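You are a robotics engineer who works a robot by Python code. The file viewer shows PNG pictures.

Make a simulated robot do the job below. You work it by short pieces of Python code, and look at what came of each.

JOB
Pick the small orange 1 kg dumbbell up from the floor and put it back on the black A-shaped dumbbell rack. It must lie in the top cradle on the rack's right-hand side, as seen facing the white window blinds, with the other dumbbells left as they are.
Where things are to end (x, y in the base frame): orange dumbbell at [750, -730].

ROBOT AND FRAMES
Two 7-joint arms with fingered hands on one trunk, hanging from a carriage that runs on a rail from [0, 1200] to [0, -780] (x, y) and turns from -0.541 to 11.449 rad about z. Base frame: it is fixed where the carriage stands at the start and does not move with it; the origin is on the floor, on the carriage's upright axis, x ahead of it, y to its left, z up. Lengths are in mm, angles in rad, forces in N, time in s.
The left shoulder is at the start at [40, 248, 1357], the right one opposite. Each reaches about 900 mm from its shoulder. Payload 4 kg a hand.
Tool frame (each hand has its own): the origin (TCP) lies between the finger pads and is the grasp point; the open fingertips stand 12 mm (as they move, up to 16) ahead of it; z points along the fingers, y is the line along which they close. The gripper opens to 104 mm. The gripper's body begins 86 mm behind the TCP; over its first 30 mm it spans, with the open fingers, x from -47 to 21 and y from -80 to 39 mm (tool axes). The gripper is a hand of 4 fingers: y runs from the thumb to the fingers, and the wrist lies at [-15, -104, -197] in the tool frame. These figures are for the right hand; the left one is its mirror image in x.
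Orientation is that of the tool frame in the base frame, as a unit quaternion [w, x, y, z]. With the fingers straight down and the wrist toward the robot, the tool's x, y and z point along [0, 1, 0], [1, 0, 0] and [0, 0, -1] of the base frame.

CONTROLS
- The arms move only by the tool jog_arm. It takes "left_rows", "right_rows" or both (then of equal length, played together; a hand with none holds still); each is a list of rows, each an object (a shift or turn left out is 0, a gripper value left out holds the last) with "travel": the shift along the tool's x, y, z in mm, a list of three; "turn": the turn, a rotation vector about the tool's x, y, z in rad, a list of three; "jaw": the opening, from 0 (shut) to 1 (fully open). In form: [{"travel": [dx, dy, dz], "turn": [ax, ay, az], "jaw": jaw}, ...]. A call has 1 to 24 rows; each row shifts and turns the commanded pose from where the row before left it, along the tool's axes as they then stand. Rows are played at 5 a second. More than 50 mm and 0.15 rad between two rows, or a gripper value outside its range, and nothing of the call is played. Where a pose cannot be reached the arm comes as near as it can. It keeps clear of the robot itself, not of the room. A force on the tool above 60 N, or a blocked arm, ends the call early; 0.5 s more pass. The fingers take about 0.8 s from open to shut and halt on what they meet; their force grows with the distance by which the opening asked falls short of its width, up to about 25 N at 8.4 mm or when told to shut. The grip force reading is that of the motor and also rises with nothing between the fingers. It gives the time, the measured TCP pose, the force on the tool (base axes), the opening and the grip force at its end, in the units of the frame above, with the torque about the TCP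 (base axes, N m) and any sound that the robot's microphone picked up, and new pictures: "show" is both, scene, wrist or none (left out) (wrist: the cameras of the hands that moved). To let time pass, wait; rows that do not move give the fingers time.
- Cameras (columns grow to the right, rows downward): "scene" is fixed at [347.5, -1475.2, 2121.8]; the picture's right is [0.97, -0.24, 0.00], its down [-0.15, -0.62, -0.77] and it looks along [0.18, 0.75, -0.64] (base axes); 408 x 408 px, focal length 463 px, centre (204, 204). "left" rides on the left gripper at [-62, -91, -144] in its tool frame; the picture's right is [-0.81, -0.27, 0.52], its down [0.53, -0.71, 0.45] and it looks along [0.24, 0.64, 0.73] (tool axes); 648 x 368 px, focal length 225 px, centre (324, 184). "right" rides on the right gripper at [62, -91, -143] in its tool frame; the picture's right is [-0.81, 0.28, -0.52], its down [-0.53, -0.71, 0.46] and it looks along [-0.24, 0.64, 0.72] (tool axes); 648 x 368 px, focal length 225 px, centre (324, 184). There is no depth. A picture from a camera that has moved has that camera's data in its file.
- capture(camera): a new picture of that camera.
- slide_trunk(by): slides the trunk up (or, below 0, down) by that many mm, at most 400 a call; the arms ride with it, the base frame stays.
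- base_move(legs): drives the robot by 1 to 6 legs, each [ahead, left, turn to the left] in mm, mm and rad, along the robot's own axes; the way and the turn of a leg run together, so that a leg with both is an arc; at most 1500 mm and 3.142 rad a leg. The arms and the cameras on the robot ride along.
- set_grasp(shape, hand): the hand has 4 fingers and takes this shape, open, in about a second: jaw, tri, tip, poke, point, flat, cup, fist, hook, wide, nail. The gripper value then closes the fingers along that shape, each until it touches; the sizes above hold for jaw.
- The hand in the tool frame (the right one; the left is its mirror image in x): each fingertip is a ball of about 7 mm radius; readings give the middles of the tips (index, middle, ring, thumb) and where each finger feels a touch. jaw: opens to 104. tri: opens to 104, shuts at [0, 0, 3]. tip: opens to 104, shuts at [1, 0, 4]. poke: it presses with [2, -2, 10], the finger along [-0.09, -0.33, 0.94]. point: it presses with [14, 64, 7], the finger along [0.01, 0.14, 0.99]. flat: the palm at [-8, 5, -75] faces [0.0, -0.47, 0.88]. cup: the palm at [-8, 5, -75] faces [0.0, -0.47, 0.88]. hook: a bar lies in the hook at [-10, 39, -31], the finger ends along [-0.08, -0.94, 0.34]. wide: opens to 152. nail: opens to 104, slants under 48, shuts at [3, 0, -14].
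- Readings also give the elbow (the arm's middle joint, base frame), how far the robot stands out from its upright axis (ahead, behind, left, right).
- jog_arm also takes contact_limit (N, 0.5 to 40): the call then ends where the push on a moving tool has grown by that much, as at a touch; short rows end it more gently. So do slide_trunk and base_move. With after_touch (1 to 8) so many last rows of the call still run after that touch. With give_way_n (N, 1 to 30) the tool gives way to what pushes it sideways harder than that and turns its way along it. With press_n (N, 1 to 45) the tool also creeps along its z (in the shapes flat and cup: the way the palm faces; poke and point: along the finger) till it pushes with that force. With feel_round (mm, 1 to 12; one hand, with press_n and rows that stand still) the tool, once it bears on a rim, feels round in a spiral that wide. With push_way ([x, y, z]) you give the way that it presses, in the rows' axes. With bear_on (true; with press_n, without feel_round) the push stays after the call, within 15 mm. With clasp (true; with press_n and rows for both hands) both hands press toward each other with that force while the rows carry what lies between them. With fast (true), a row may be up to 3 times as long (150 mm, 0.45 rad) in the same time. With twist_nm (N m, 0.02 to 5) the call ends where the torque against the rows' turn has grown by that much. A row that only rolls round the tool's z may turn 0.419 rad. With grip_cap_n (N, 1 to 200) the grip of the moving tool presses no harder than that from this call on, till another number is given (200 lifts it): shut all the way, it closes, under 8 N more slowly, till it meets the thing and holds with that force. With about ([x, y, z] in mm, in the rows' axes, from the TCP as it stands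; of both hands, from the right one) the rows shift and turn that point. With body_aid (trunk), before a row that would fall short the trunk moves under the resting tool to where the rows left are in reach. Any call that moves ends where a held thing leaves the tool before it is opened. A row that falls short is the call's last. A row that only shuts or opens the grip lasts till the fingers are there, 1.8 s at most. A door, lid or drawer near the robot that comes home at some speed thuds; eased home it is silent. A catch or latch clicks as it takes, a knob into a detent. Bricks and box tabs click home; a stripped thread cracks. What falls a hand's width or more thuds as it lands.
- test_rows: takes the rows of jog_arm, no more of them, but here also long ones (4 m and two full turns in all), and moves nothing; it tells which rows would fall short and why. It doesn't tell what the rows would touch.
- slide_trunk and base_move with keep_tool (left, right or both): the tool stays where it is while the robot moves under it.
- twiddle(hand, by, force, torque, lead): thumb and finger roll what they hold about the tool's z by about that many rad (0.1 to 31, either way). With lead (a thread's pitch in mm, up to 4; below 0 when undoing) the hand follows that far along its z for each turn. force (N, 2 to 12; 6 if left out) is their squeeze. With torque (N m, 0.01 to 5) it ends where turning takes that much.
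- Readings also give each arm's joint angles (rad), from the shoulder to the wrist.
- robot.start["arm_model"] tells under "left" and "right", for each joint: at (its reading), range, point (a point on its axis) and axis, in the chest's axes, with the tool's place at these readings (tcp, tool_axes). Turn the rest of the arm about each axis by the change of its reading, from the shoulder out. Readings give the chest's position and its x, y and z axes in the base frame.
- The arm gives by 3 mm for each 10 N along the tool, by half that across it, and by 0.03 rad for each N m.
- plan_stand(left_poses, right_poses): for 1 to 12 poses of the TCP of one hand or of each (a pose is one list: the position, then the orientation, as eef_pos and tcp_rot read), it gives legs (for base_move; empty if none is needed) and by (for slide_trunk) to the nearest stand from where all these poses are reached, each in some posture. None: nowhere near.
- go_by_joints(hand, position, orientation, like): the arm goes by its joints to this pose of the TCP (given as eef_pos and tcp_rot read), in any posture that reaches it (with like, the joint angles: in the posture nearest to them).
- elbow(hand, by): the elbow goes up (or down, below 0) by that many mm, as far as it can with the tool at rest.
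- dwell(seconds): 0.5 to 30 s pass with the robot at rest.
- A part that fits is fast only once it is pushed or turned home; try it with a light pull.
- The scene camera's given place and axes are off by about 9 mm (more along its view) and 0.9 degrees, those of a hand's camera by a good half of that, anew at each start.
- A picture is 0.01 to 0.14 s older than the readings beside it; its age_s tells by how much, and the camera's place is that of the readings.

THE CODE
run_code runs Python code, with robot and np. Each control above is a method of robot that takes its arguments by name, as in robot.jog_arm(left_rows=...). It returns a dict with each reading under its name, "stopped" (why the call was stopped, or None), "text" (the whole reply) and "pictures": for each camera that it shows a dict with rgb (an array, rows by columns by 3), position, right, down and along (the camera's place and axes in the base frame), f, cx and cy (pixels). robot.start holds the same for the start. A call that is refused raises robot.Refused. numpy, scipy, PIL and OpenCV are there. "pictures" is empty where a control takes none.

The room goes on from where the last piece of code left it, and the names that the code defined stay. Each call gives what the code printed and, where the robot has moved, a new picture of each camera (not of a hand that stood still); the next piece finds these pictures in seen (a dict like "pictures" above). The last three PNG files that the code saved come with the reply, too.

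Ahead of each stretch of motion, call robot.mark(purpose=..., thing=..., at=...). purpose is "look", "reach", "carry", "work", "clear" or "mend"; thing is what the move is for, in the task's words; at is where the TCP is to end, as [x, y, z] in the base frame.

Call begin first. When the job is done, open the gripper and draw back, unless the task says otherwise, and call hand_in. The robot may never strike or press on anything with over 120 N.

Request:
begin()

```text
The code runs in /workdir/runs/start0.
time: 0.0
left_eef_pos: [521.2, -99.5, 1603.9]
left_tcp_rot: [0.0, 0.707, 0.708, 0.0]
left_ft_force: [-0.2, -0.2, 1.0]
left_torque: [0.03, 0.01, 0.0]
left_width: 103.6
left_finger_force: 0.0
left_shape: jaw
left_fingertips: [[-6.7, 58.1, 3.1], [10.7, 58.8, 4.3], [28.5, 59.7, -0.1], [0.1, -59.3, 2.2]]
left_joint angles: [2.283, -0.311, -1.002, 0.487, 1.103, -1.874, 0.744]
left_elbow: [259.6, 123.6, 1566.6]
right_eef_pos: [427.4, -471.8, 1508.6]
right_tcp_rot: [0.0, 0.708, 0.706, 0.0]
right_ft_force: [0.5, -0.3, 0.6]
right_torque: [0.02, 0.01, 0.01]
right_width: 103.5
right_finger_force: 0.2
right_shape: jaw
right_fingertips: [[6.5, 58.2, 2.8], [-11.1, 59.0, 4.0], [-28.4, 59.4, -0.4], [-0.3, -58.8, 2.3]]
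right_joint angles: [0.197, 1.981, 0.452, 1.632, 1.937, -1.52, 0.232]
right_elbow: [39.9, -542.4, 1498.1]
trunk travel left (down, up): [-479.0, 284.0]
robot x, y, heading: [-3.1, 0.2, 0.001]
stands out: [597.0, 94.0, 319.0, 613.0]
chest position: [0.2, -0.0, 1357.7]
chest axes: [[1.0, 0.0, 0.0], [0.0, 1.0, 0.0], [0.0, 0.0, 1.0]]
at 0 s; pictures: scene, right, left
```

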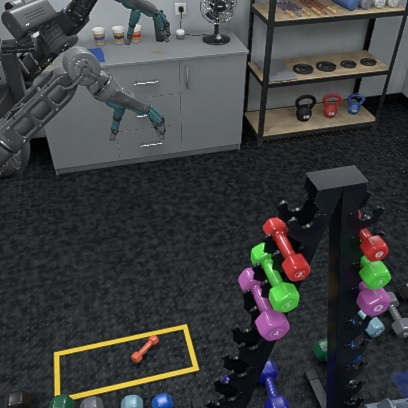

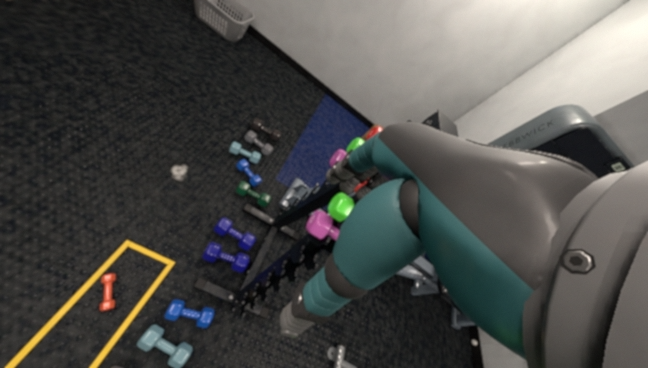

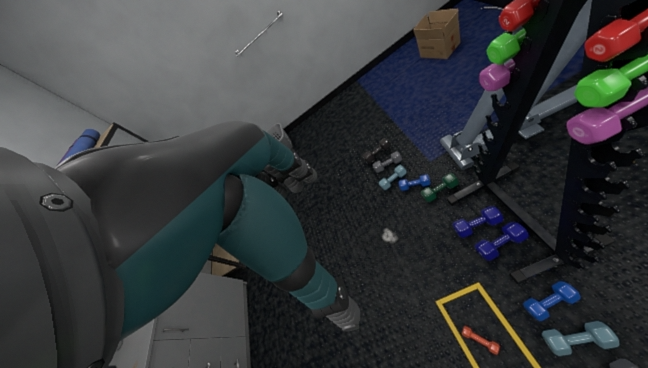

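```python
from PIL import Image
import json
st=robot.start
print(st.keys())
for k,v in st['pictures'].items():
    print(k,{a:(b if a!='rgb' else b.shape) for a,b in v.items()})
print(json.dumps(st['arm_model'],default=lambda o:np.array(o).tolist()))
def save(p,name,box=None,s=3):
    im=Image.fromarray(np.array(p['rgb']).astype(np.uint8))
    if box: im=im.crop(box)
    im=im.resize((int(im.width*s),int(im.height*s)),Image.BICUBIC); im.save(name)
P0=st['pictures']
save(P0['scene'],'a.png',s=3)
save(P0['left'],'b.png',s=2.5)
save(P0['right'],'c.png',s=2.5)
```

```text
dict_keys(['stopped', 'text', 'time', 'left_eef_pos', 'left_tcp_rot', 'left_ft_force', 'left_torque', 'left_width', 'left_finger_force', 'left_shape', 'left_fingertips', 'left_joint angles', 'left_elbow', 'right_eef_pos', 'right_tcp_rot', 'right_ft_force', 'right_torque', 'right_width', 'right_finger_force', 'right_shape', 'right_fingertips', 'right_joint angles', 'right_elbow', 'trunk travel left (down, up)', 'robot x, y, heading', 'stands out', 'chest position', 'chest axes', 'pictures', 'arm_model'])
scene {'position': array([  347.5, -1475.2,  2121.8]), 'right': array([ 0.9714, -0.2374,  0.    ]), 'down': array([-0.1508, -0.6169, -0.7724]), 'along': array([ 0.1834,  0.7504, -0.6351]), 'f': 462.6, 'cx': 204.0, 'cy': 204.0, 'age_s': 0.048, 'rgb': (408, 408, 3)}
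right {'position': array([ 335.2, -410.8, 1651.3]), 'right': array([ 0.2755, -0.81  ,  0.5177]), 'down': array([-0.7132, -0.5333, -0.4549]), 'along': array([ 0.6446, -0.2439, -0.7246]), 'f': 225.3, 'cx': 324.0, 'cy': 184.0, 'age_s': 0.048, 'rgb': (368, 648, 3)}
left {'position': array([ 429.3, -161.1, 1747.1]), 'right': array([-0.2753, -0.8106, -0.5169]), 'down': array([-0.7136,  0.5327, -0.4552]), 'along': array([ 0.6443,  0.2436, -0.725 ]), 'f': 225.3, 'cx': 324.0, 'cy': 184.0, 'age_s': 0.029, 'rgb': (368, 648, 3)}
{"left": {"at": [2.28202, -0.31049, -1.00182, 0.48712, 1.10235, -1.87501, 0.74351], "range": [[-1.15192, 2.96706], [-0.40143, 2.56563], [-2.56563, 2.56563], [0.03491, 2.51327], [-2.86234, 2.86234], [-2.00713, 2.00713], [-3.00197, 3.00197]], "point": [[40.0, 176.5, 0.0], [40.0, 248.3, 0.0], [110.2, 218.5, 60.5], [257.2, 124.5, 209.1], [325.4, 69.3, 285.9], [416.6, -85.0, 444.1], [449.7, -85.0, 400.2]], "axis": [[0.0, -1.0, 0.0], [-0.6528, 0.0, 0.7576], [-0.7213, 0.3055, -0.6216], [0.4253, -0.513, -0.7456], [-0.3815, 0.6455, -0.6617], [-0.5403, -0.7365, -0.4069], [-0.6012, -0.0004, 0.7991]], "slides": [false, false, false, false, false, false, false], "tcp": [520.9, -99.9, 246.8], "tool_axes": [[-0.0007, 1.0, 0.0], [1.0, 0.0007, -0.0007], [-0.0007, 0.0, -1.0]]}, "right": {"at": [0.1967, 1.98165, 0.45291, 1.63241, 1.93679, -1.51948, 0.23265], "range": [[-1.15192, 2.96706], [-0.40143, 2.56563], [-2.56563, 2.56563], [0.03491, 2.51327], [-2.86234, 2.86234], [-2.00713, 2.00713], [-3.00197, 3.00197]], "point": [[40.0, -176.5, 0.0], [40.0, -248.3, 0.0], [32.4, -337.5, 38.1], [39.4, -540.4, 144.6], [129.2, -542.2, 218.9], [322.1, -487.0, 348.9], [355.2, -487.0, 305.0]], "axis": [[0.0, -1.0, 0.0], [-0.9807, 0.0, -0.1955], [-0.0781, -0.9168, 0.3917], [-0.5903, 0.3591, 0.7229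], [0.8067, 0.2308, 0.544], [0.1847, -0.9729, 0.139], [0.6019, 0.0002, -0.7985]], "slides": [false, false, false, false, false, false, false], "tcp": [426.5, -472.0, 151.7], "tool_axes": [[-0.0006, 1.0, -0.0002], [1.0, 0.0006, 0.0001], [0.0001, -0.0002, -1.0]]}}
at 0 s; pictures: a.png, b.png, c.png
```

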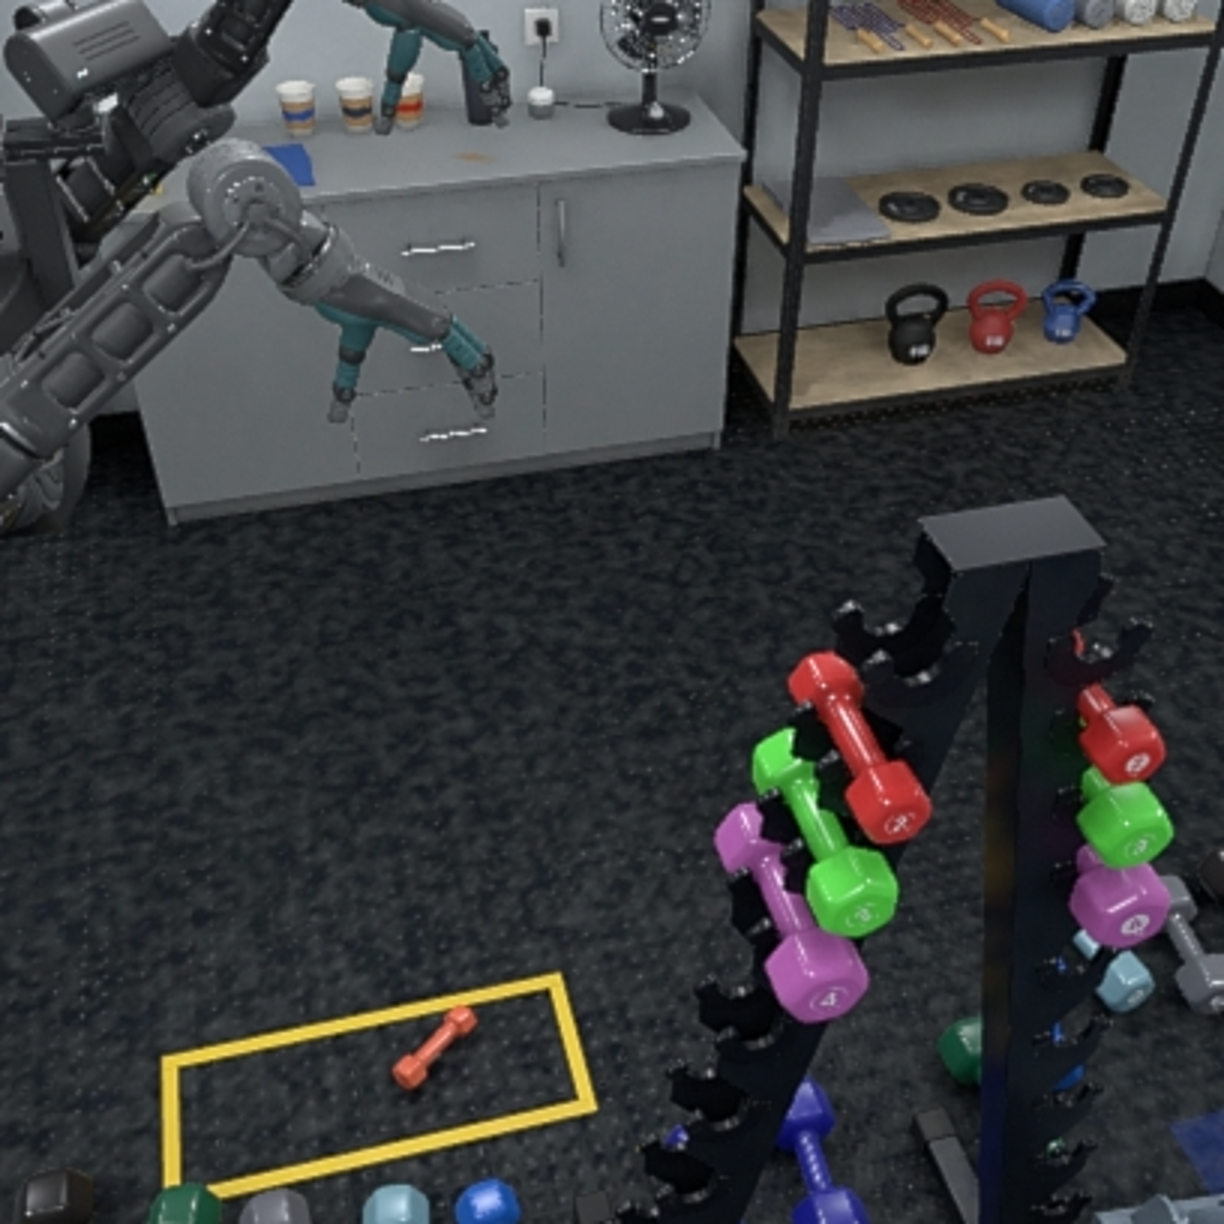

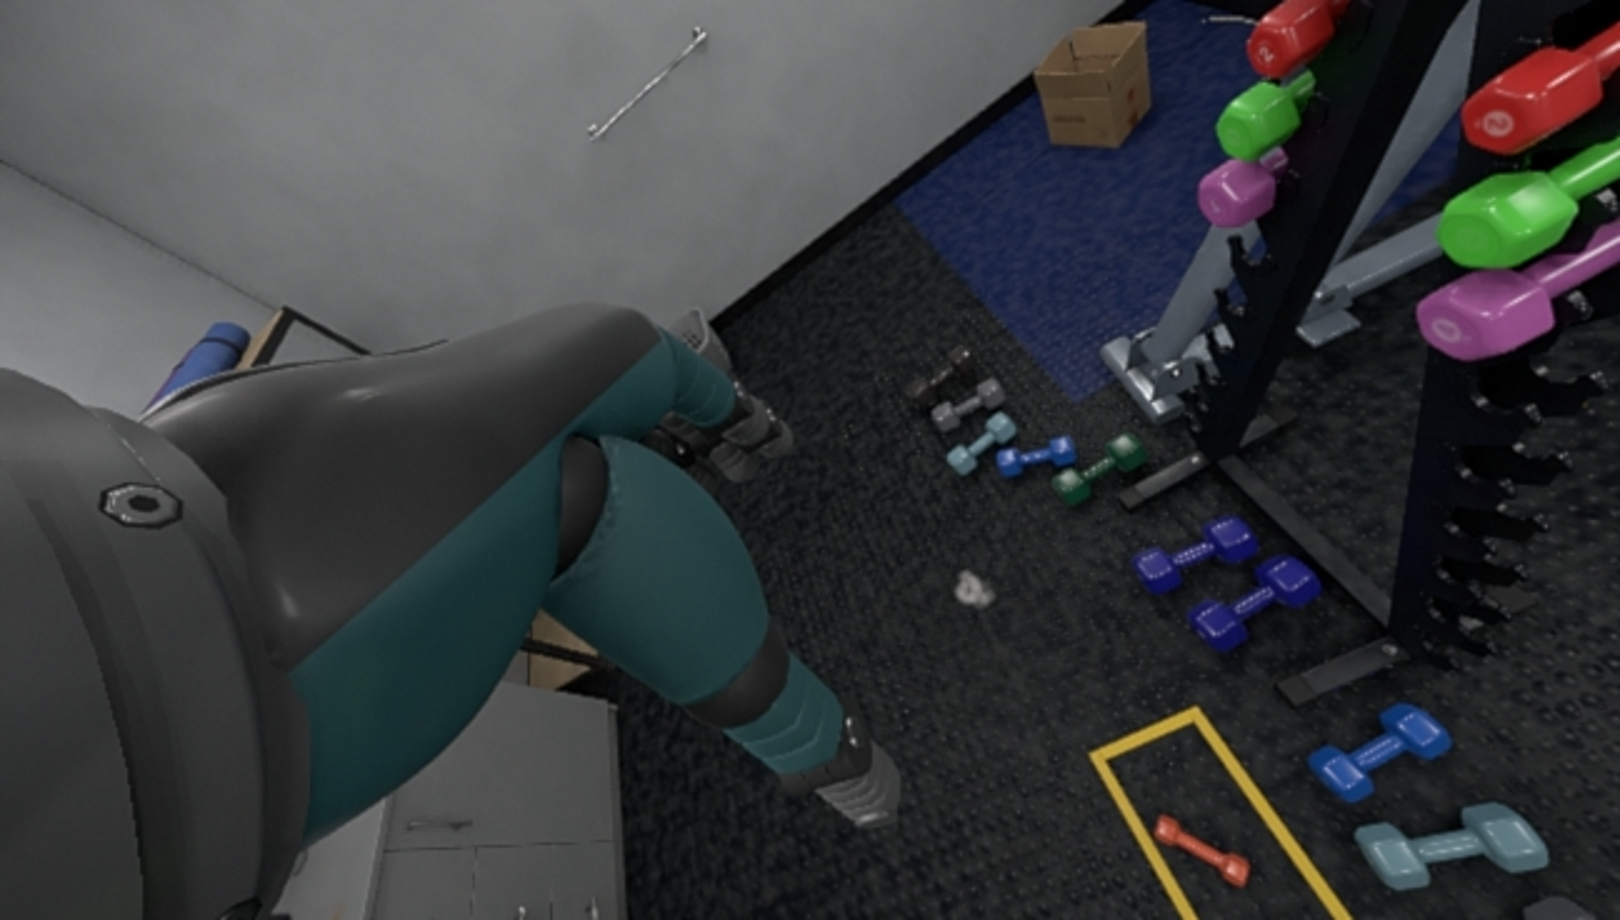

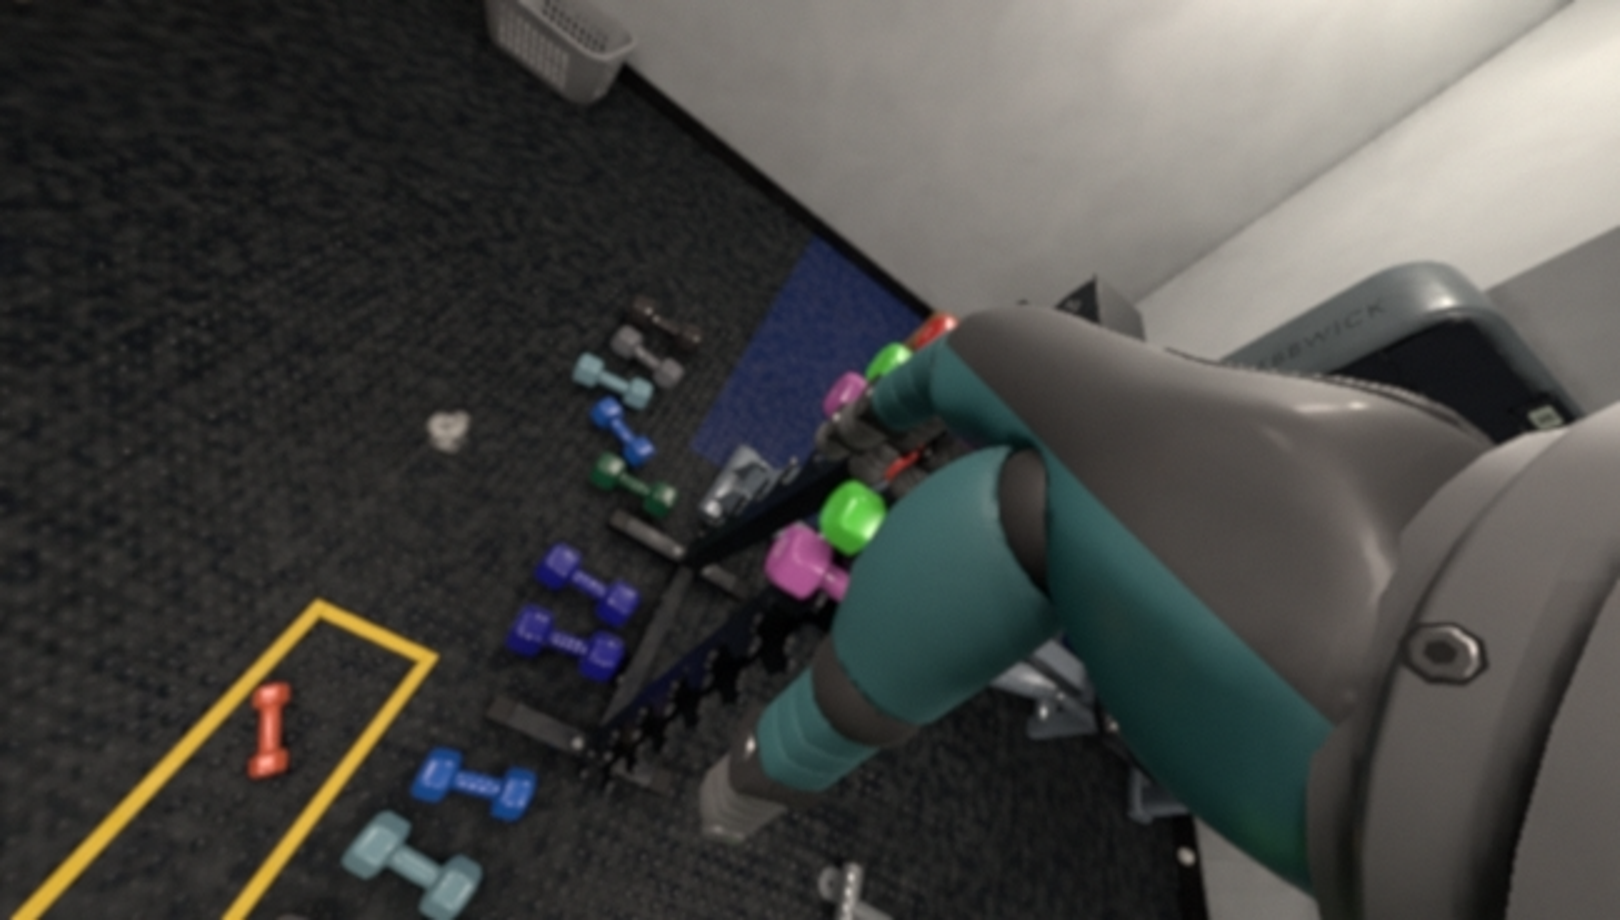

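```python
def ray(p,u,v):
    d=np.array(p['along'])+np.array(p['right'])*(u-p['cx'])/p['f']+np.array(p['down'])*(v-p['cy'])/p['f']
    return np.array(p['position'],float),d/np.linalg.norm(d)
def atz(p,u,v,z):
    o,d=ray(p,u,v); return o+d*(z-o[2])/d[2]
def tri(obs):
    A=np.zeros((3,3));b=np.zeros(3);R=[ray(*o) for o in obs]
    for o,d in R:
        M=np.eye(3)-np.outer(d,d);A+=M;b+=M@o
    x=np.linalg.solve(A,b)
    return x.round(1),[round(np.linalg.norm(np.cross(x-o,d)),1) for o,d in R]
def proj(p,X):
    r=np.array(X,float)-p['position']; z=r@p['along']
    return np.array([p['cx']+p['f']*(r@p['right'])/z,p['cy']+p['f']*(r@p['down'])/z])
S,L,Rr=P0['scene'],P0['left'],P0['right']
for nm,s,l,r in [('h1',(461,1021),(1168,830),(271,697)),('h2',(409,1071),(1236,869),(268,763)),
                 ('tapeA',(559,973),(1091,754),(319,600)),('tapeB',(597,1109),(1198,707),(439,656))]:
    o=[(S,s[0]/3,s[1]/3),(L,l[0]/2.5,l[1]/2.5),(Rr,r[0]/2.5,r[1]/2.5)]
    print(nm,tri(o),[atz(*a,20 if nm[0]=='h' else 0).round() for a in o])
for nm,s,l in [('red+y',(826,683),(1520,103)),('green+y',(785,760),(1500,220)),('mag+y',(748,835),(1483,315))]:
    print(nm,tri([(S,s[0]/3,s[1]/3),(L,l[0]/2.5,l[1]/2.5)]))
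print(tri([(S,748/3,835/3),(L,1483/2.5,315/2.5),(Rr,803/2.5,562/2.5)]))
print(tri([(S,785/3,760/3),(L,1500/2.5,220/2.5),(Rr,852/2.5,516/2.5)]))
for z in [1100,1150,1200,1250,1300,1350]: print(z,proj(S,[750,-730,z])*3)
sc=S['rgb'].astype(float)
g=(255*(sc/255)**0.5).astype(np.uint8)
save({'rgb':g},'a.png',box=(240,150,400,310),s=8)
save({'rgb':(255*(L['rgb']/255.)**0.6)},'b.png',box=(450,0,648,280),s=5)
```

```text
h1 (array([427.3, -65.7,  74.4]), [np.float64(1.3), np.float64(3.0), np.float64(2.9)]) [array([429., -27.,  20.]), array([430., -61.,  20.]), array([429., -56.,  20.])]
h2 (array([ 331. , -142.2,   77.3]), [np.float64(3.3), np.float64(3.7), np.float64(1.9)]) [array([ 327., -104.,   20.]), array([ 331., -140.,   20.]), array([ 331., -134.,   20.])]
tapeA (array([613.6,  -1.8,  64.2]), [np.float64(2.7), np.float64(2.6), np.float64(3.4)]) [array([619.,  45.,   0.]), array([622.,   7.,   0.]), array([626.,  12.,   0.])]
tapeB (array([ 616.2, -271.2,   56.4]), [np.float64(1.3), np.float64(3.0), np.float64(4.0)]) [array([ 624., -237.,    0.]), array([ 623., -272.,    0.]), array([ 625., -270.,    0.])]
red+y (array([ 747.9, -632.9, 1287.8]), [np.float64(1.8), np.float64(1.8)])
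green+y (array([ 720.9, -626.6, 1192.1]), [np.float64(0.3), np.float64(0.3)])
mag+y (array([ 694.6, -622.2, 1091.2]), [np.float64(1.7), np.float64(1.7)])
(array([ 691.3, -628.7, 1093.5]), [np.float64(3.1), np.float64(8.3), np.float64(10.0)])
(array([ 717.6, -631.1, 1191.3]), [np.float64(4.8), np.float64(5.1), np.float64(9.0)])
1100 [843.75221401 903.02172379]
1150 [849.63867359 867.54323929]
1200 [855.83195618 830.21549113]
1250 [862.35669277 790.89002514]
1300 [869.24022323 749.4020602 ]
1350 [876.51297926 705.56818027]
at 0 s; pictures: a.png, b.png
```

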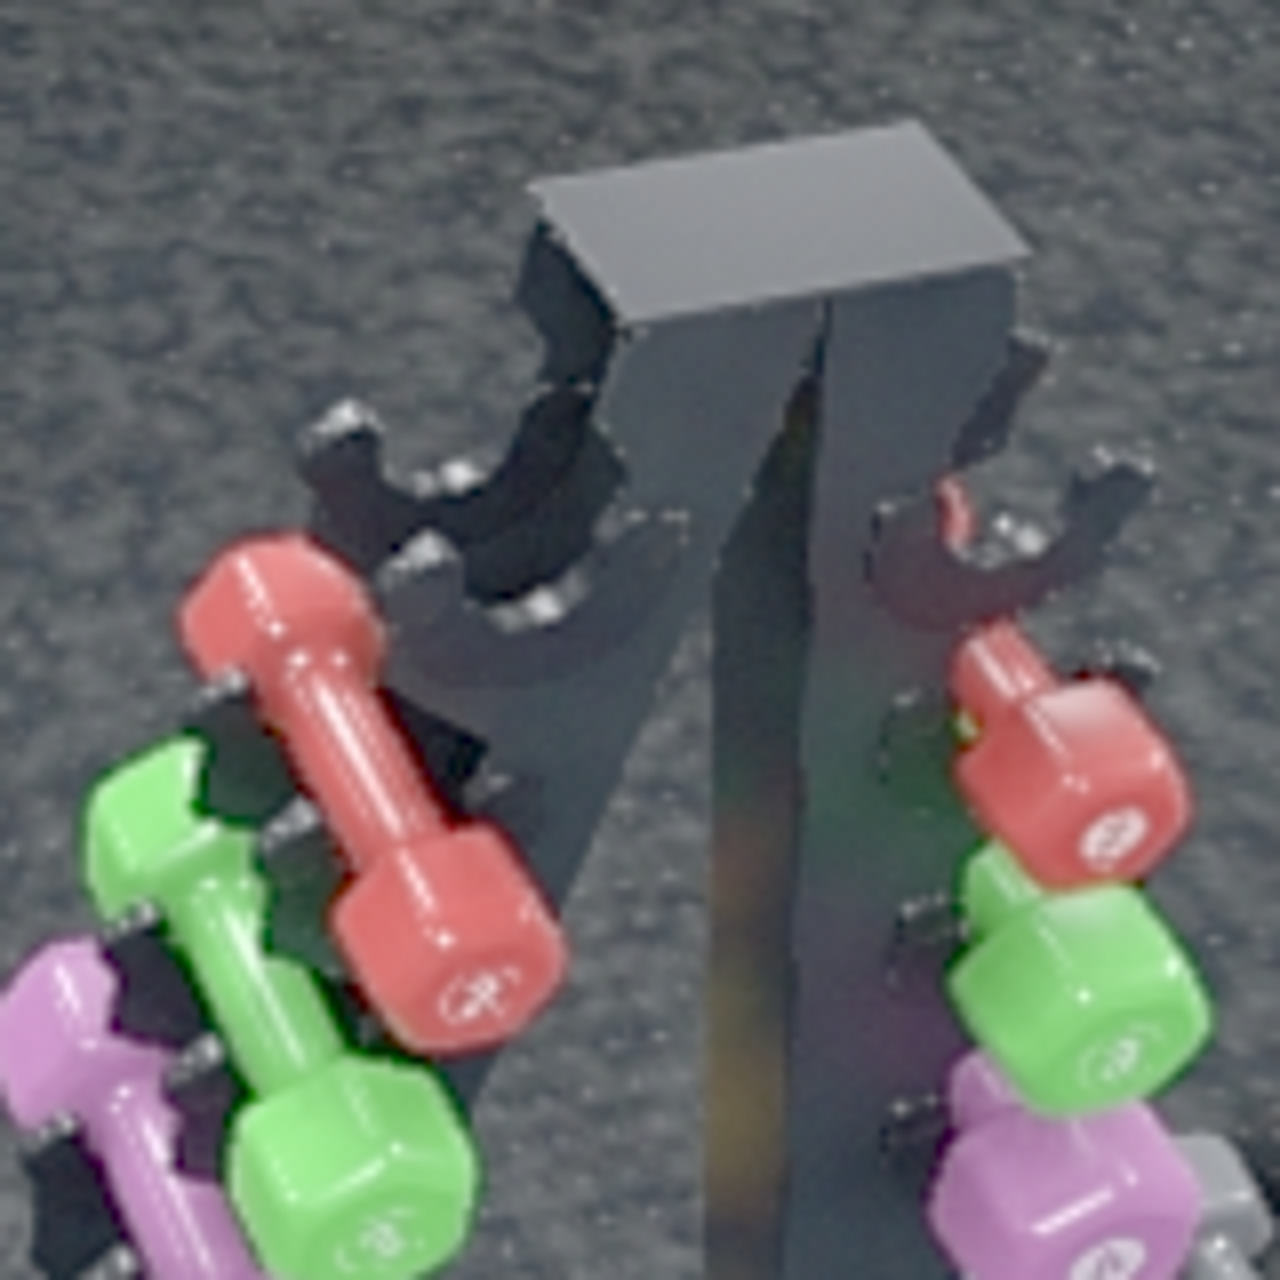

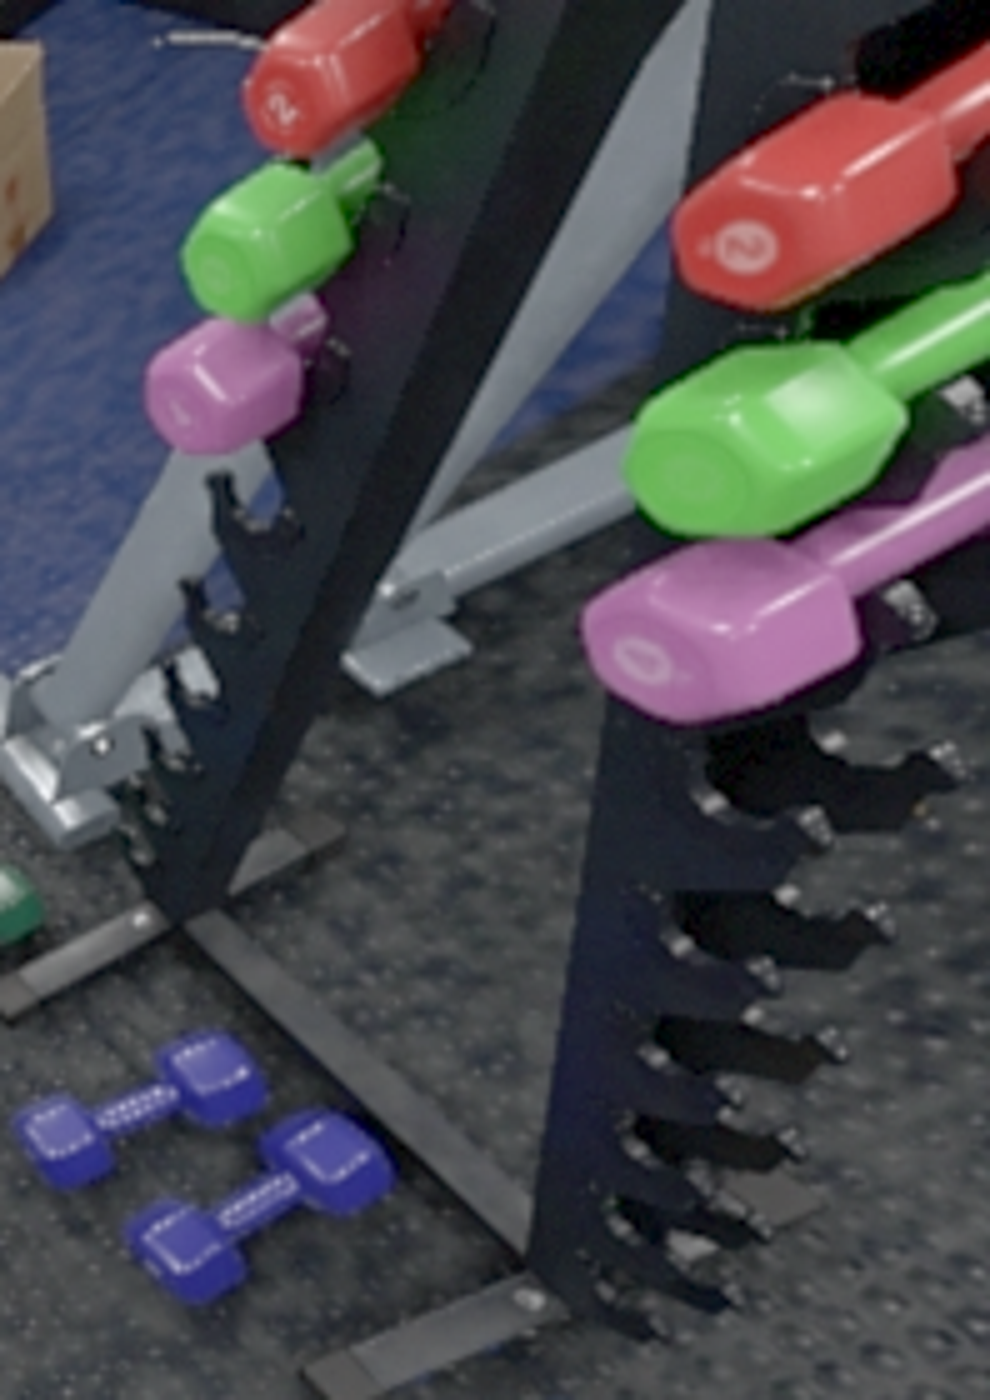

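```python
def gam(p,g=0.6): return {'rgb':255*(np.array(p['rgb'])/255.)**g}
save(gam(S),'a.png',box=(120,300,220,408),s=10)
save(gam(S),'b.png',box=(290,240,408,408),s=8)
save(gam(Rr),'c.png',box=(300,90,480,260),s=7)
```

```text
at 0 s; pictures: a.png, b.png, c.png
```

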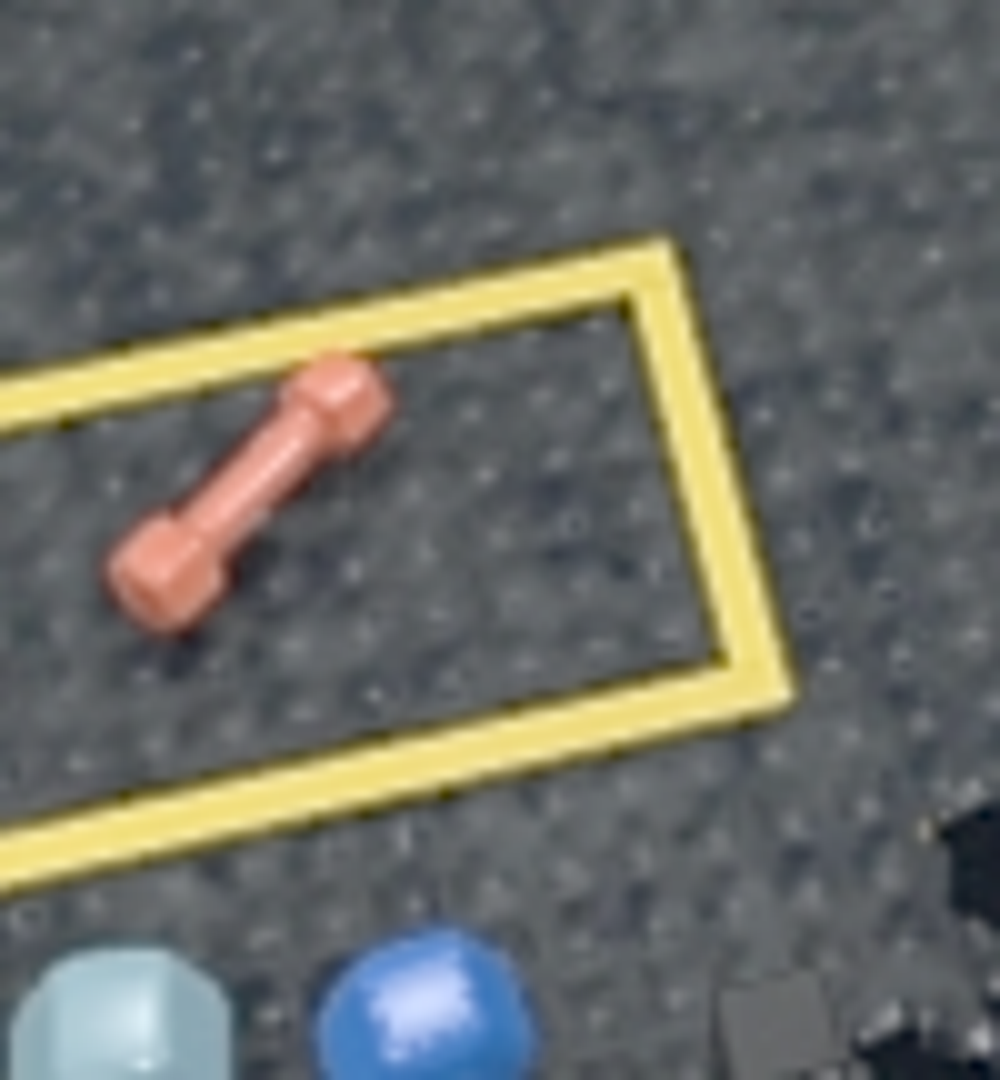

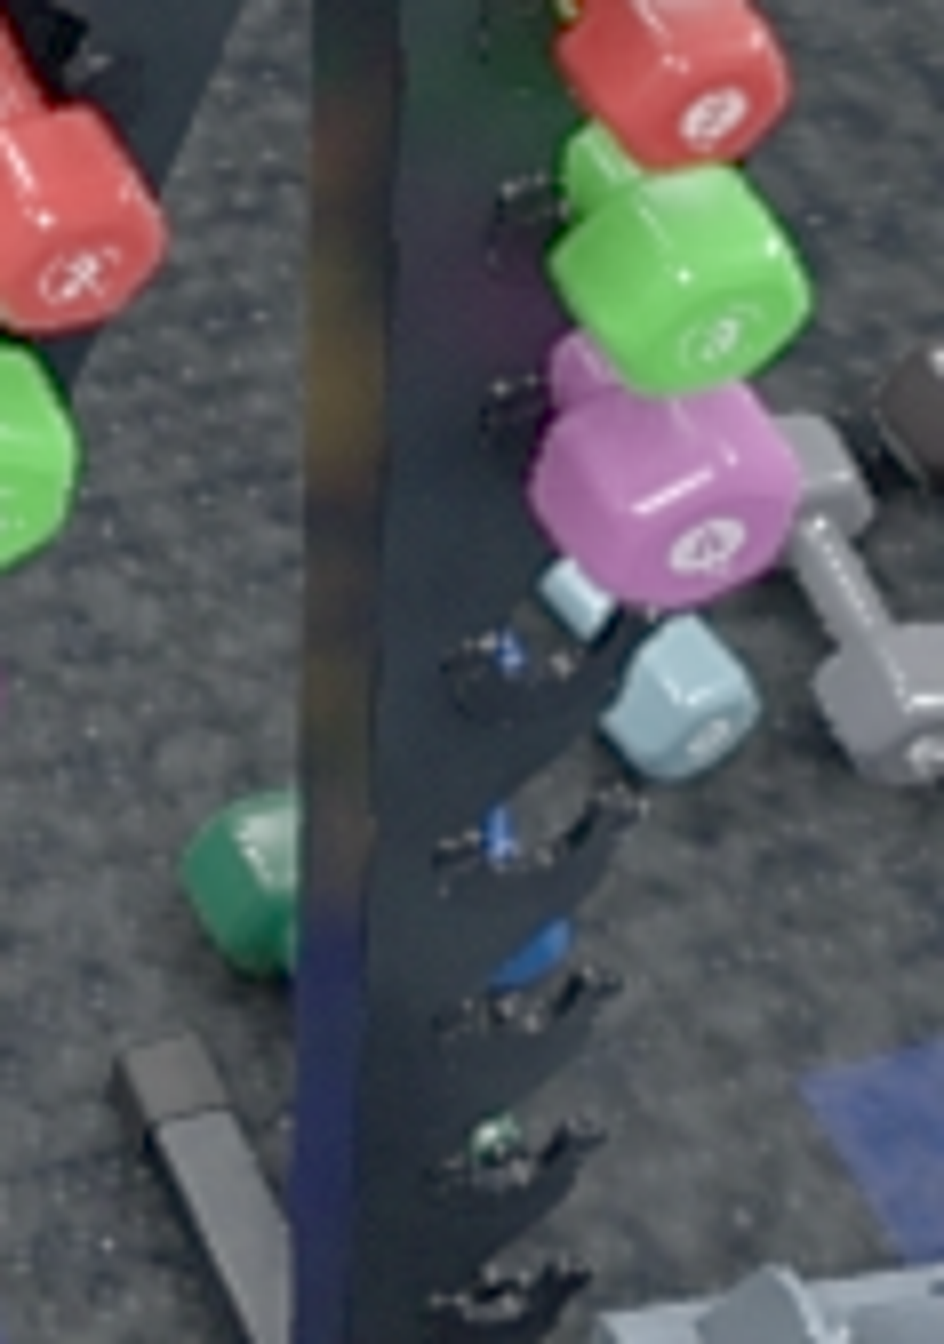

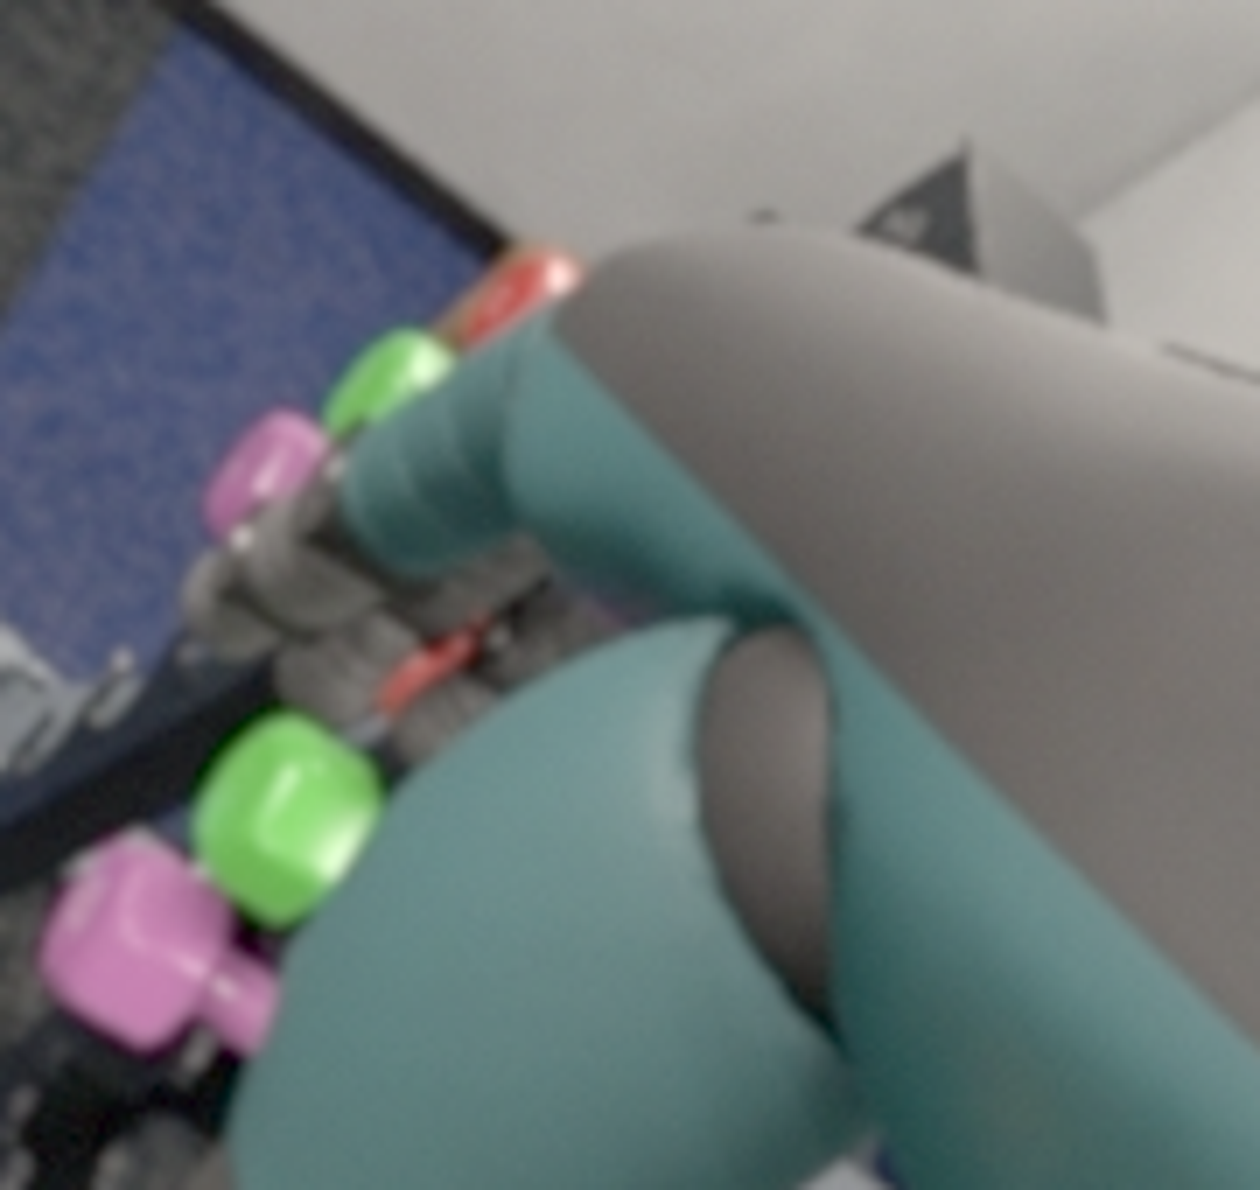

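```python
from scipy.optimize import least_squares
from scipy.spatial.transform import Rotation as Rot
def corr(p,c):
    M=np.array([p['right'],p['down'],p['along']]).T
    U,_,Vt=np.linalg.svd(M);M=U@Vt
    M2=M@Rot.from_rotvec(c[3:6]).as_matrix()
    q=dict(p);q['position']=np.array(p['position'])+M@c[:3];q['right'],q['down'],q['along']=M2.T
    return q
views={'S':(S,'scene'),'L0':(L,'left'),'R0':(Rr,'right')}
h=lambda a,b:(a/2.5,b/2.5)
feat={
'tapeA':({'S':(187.1,323.4),'L0':h(1089,754),'R0':h(319,599)},1,0.7),
'tapeB':({'S':(199.8,370.2),'L0':h(1198,706),'R0':h(440,656)},1,0.7),
'h1':({'S':(153.9,340.2),'L0':h(1168,830),'R0':h(271,697)},None,0.7),
'h2':({'S':(136.7,357.3),'L0':h(1236,869),'R0':h(268,763)},None,0.7),
'mat':({'S':(390,375.6),'L0':h(1074,403),'R0':h(693,446)},4,1),
'foot':({'S':(310,370.2),'L0':h(1122,497),'R0':h(613,515)},None,1.5),
'lb':({'S':(375.4,327.1),'L0':h(999,429),'R0':h(637,393)},None,1),
'grey':({'S':(391.9,300),'L0':h(945,417),'R0':h(626,342)},None,1),
'mag':({'S':(748/3,835/3),'L0':(450+722/5,630/5),'R0':(300+138/7,90+942/7)},None,2),
'green':({'S':(785/3,760/3),'L0':(450+762/5,440/5),'R0':(300+290/7,90+818/7)},None,2),
'red':({'S':(240+282/8,150+620/8),'L0':(450+815/5,200/5)},None,2),
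'top++':({'S':(354.6,165.1),'R0':(438.3,110)},None,1),
}
def BA(views,feat,verbose=True):
    names=list(feat);cams=['scene','left','right']
    X0=[tri([(views[k][0],*uv) for k,uv in feat[n][0].items()])[0] for n in names]
    def res(x):
        C={c:x[6*i:6*i+6] for i,c in enumerate(cams)};r=[]
        V={k:corr(p,C[c]) for k,(p,c) in views.items()}
        for c in cams:
            s=1 if c=='scene' else .55
            r+=list(C[c][:3]/(np.array([5,5,9])*s))+list(C[c][3:]/(0.009*s))
        for i,n in enumerate(names):
            X=x[18+3*i:21+3*i];ob,z,sg=feat[n]
            for k,uv in ob.items(): r+=list((proj(V[k],X)-uv)/sg)
            if z is not None:r.append((X[2]-z)/1.5)
        return np.array(r)
    s=least_squares(res,np.r_[np.zeros(18),np.ravel(X0)],x_scale='jac')
    C={c:s.x[6*i:6*i+6] for i,c in enumerate(cams)}
    cov=np.sqrt(np.diag(np.linalg.inv(s.jac.T@s.jac)))
    X={n:s.x[18+3*i:21+3*i] for i,n in enumerate(names)}
    if verbose:
        print('cost',s.cost)
        for c in cams:print(c,C[c][:3].round(1),np.degrees(C[c][3:]).round(2))
        for i,n in enumerate(names):print(n,X[n].round(1),cov[18+3*i:21+3*i].round(1),{k:(proj(corr(views[k][0],C[views[k][1]]),X[n])-uv).round(1).tolist() for k,uv in feat[n][0].items()})
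    return C,X
C,X=BA(views,feat)
Sc=corr(S,C['scene'])
z8=lambda a,b:(240+a/8,150+b/8)
zt=X['top++'][2]
for nm,uv in [('-+',(530,187)),('++',(917,121)),('+-',(1030,251)),('--',(627,322))]: print(nm,atz(Sc,*z8(*uv),zt).round(1))
```

```text
cost 6.747288873180969
scene [0.  3.8 1.2] [-0.59  0.14 -0.  ]
left [ 0.1  0.  -2.3] [0.08 0.05 0.17]
right [-0.3 -1.1 -0.4] [ 0.05 -0.02 -0.27]
tapeA [623.6  10.7   1. ] [6.6 6.6 1.5] {'S': [0.3, 0.0], 'L0': [0.0, -0.2], 'R0': [-0.3, 0.3]}
tapeB [ 624.1 -274.4    0.9] [6.5 6.2 1.5] {'S': [-0.2, -0.1], 'L0': [0.0, -0.4], 'R0': [-0.1, 0.1]}
h1 [428.  -58.4  13.9] [ 6.4  6.8 11.4] {'S': [-0.3, 0.0], 'L0': [-0.2, 0.2], 'R0': [0.3, -0.2]}
h2 [ 328.9 -138.    16.2] [ 6.4  6.5 11. ] {'S': [-0.0, -0.1], 'L0': [-0.1, 0.2], 'R0': [0.2, 0.1]}
mat [1534.3 -527.5    4.1] [9.2 7.9 1.5] {'S': [0.9, -0.4], 'L0': [0.7, 0.1], 'R0': [-1.4, 0.8]}
foot [1138.9 -435.1   60.3] [11.   8.7 18. ] {'S': [0.5, -0.3], 'L0': [0.3, 1.2], 'R0': [0.6, -0.1]}
lb [1583.4 -276.9   40.6] [13.1  9.  16.2] {'S': [0.1, -0.1], 'L0': [-0.0, -0.0], 'R0': [-0.1, 0.2]}
grey [1756.7 -143.    45.6] [15.7 10.2 18. ] {'S': [-0.5, 0.5], 'L0': [-0.6, -0.2], 'R0': [0.5, -0.5]}
mag [ 696.2 -635.1 1077.6] [5.2 5.2 6.3] {'S': [1.0, -0.2], 'L0': [0.7, 0.4], 'R0': [-0.8, -0.6]}
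green [ 720.9 -640.4 1180.5] [5.1 5.1 5.5] {'S': [0.1, 0.3], 'L0': [0.3, 0.0], 'R0': [-0.4, -0.7]}
red [ 746.  -648.  1279.9] [5.1 5.5 5.1] {'S': [-0.5, 0.4], 'L0': [-0.3, -0.4]}
top++ [ 916.2 -680.1 1475.4] [5.3 4.4 3.8] {'S': [-0.2, 0.5], 'R0': [0.1, -0.5]}
-+ [ 791.  -682.1 1475.4]
++ [ 917.5 -678.5 1475.4]
+- [ 918.  -745.  1475.4]
-- [ 791.7 -748.  1475.4]
at 0 s; pictures: none, as the robot has not moved
```

```python
def aty(p,u,v,y):
    o,d=ray(p,u,v); return o+d*(y-o[1])/d[1]
print('near plate')
for nm,uv in [('tip out',(385,585)),('tip in',(452,555)),('in1',(463,590)),('in2',(490,622)),('bottom',(530,630)),('in3',(580,605)),('in4',(615,550)),('back in',(630,517)),('back out',(688,517)),('out bottom',(500,688)),('out',(385,630))]:
    print(nm,aty(Sc,*z8(*uv),-752).round(1))
print('far plate')
for nm,uv in [('tip out',(305,445)),('tip in',(378,428)),('in1',(385,470)),('bottom',(440,500)),('in3',(500,465)),('in4',(530,410)),('back',(545,385))]:
    print(nm,aty(Sc,*z8(*uv),-688).round(1))
print('far side near plate')
for nm,uv in [('tip out',(1155,478)),('tip in',(1075,480)),('bottom',(1005,570)),('in',(938,520)),('back',(878,512))]:
    print(nm,aty(Sc,*z8(*uv),-752).round(1))
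print('red label',atz(Sc,*z8(483,995),1280),'head',atz(Sc,*z8(448,935),1280),atz(Sc,*z8(282,620),1280))
print('leg edge',aty(Sc,*z8(625,335),-746),aty(Sc,*z8(597,420),-746))
save(gam(S,.45),'a.png',box=(270,185,335,245),s=18)
save(gam(L,.8),'b.png',box=(452,316,510,364),s=16)
save(gam(Rr,.8),'c.png',box=(85,265,131,319),s=16)
```

```text
near plate
tip out [ 728.1 -752.  1393. ]
tip in [ 747.9 -752.  1400.5]
in1 [ 753.5 -752.  1385.6]
in2 [ 764.2 -752.  1370.4]
bottom [ 777.9 -752.  1364.1]
in3 [ 792.8 -752.  1371. ]
in4 [ 800.6 -752.  1391.3]
back in [ 803.2 -752.  1403.7]
back out [ 822.3 -752.  1399.7]
out bottom [ 771.6 -752.  1341.6]
out [ 730.5 -752.  1374.7]
far plate
tip out [ 727.7 -688.  1393.8]
tip in [ 751.1 -688.  1395.9]
in1 [ 755.6 -688.  1378.2]
bottom [ 775.9 -688.  1361.7]
in3 [ 794.4 -688.  1372.3]
in4 [ 801.2 -688.  1393.1]
back [ 804.7 -688.  1402.4]
far side near plate
tip out [ 979.8 -752.  1382.6]
tip in [ 951.5 -752.  1387.6]
bottom [ 936.5 -752.  1354.1]
in [ 907.6 -752.  1380.7]
back [ 886.1 -752.  1388.4]
red label [ 748.06703436 -815.96858603 1280.        ] head [ 747.1963263  -791.09289929 1280.        ] [ 747.83520891 -647.04705404 1280.        ]
leg edge [ 793.07567174 -746.         1468.92824226] [ 789.67760792 -746.         1438.41459023]
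at 0 s; pictures: a.png, b.png, c.png
```

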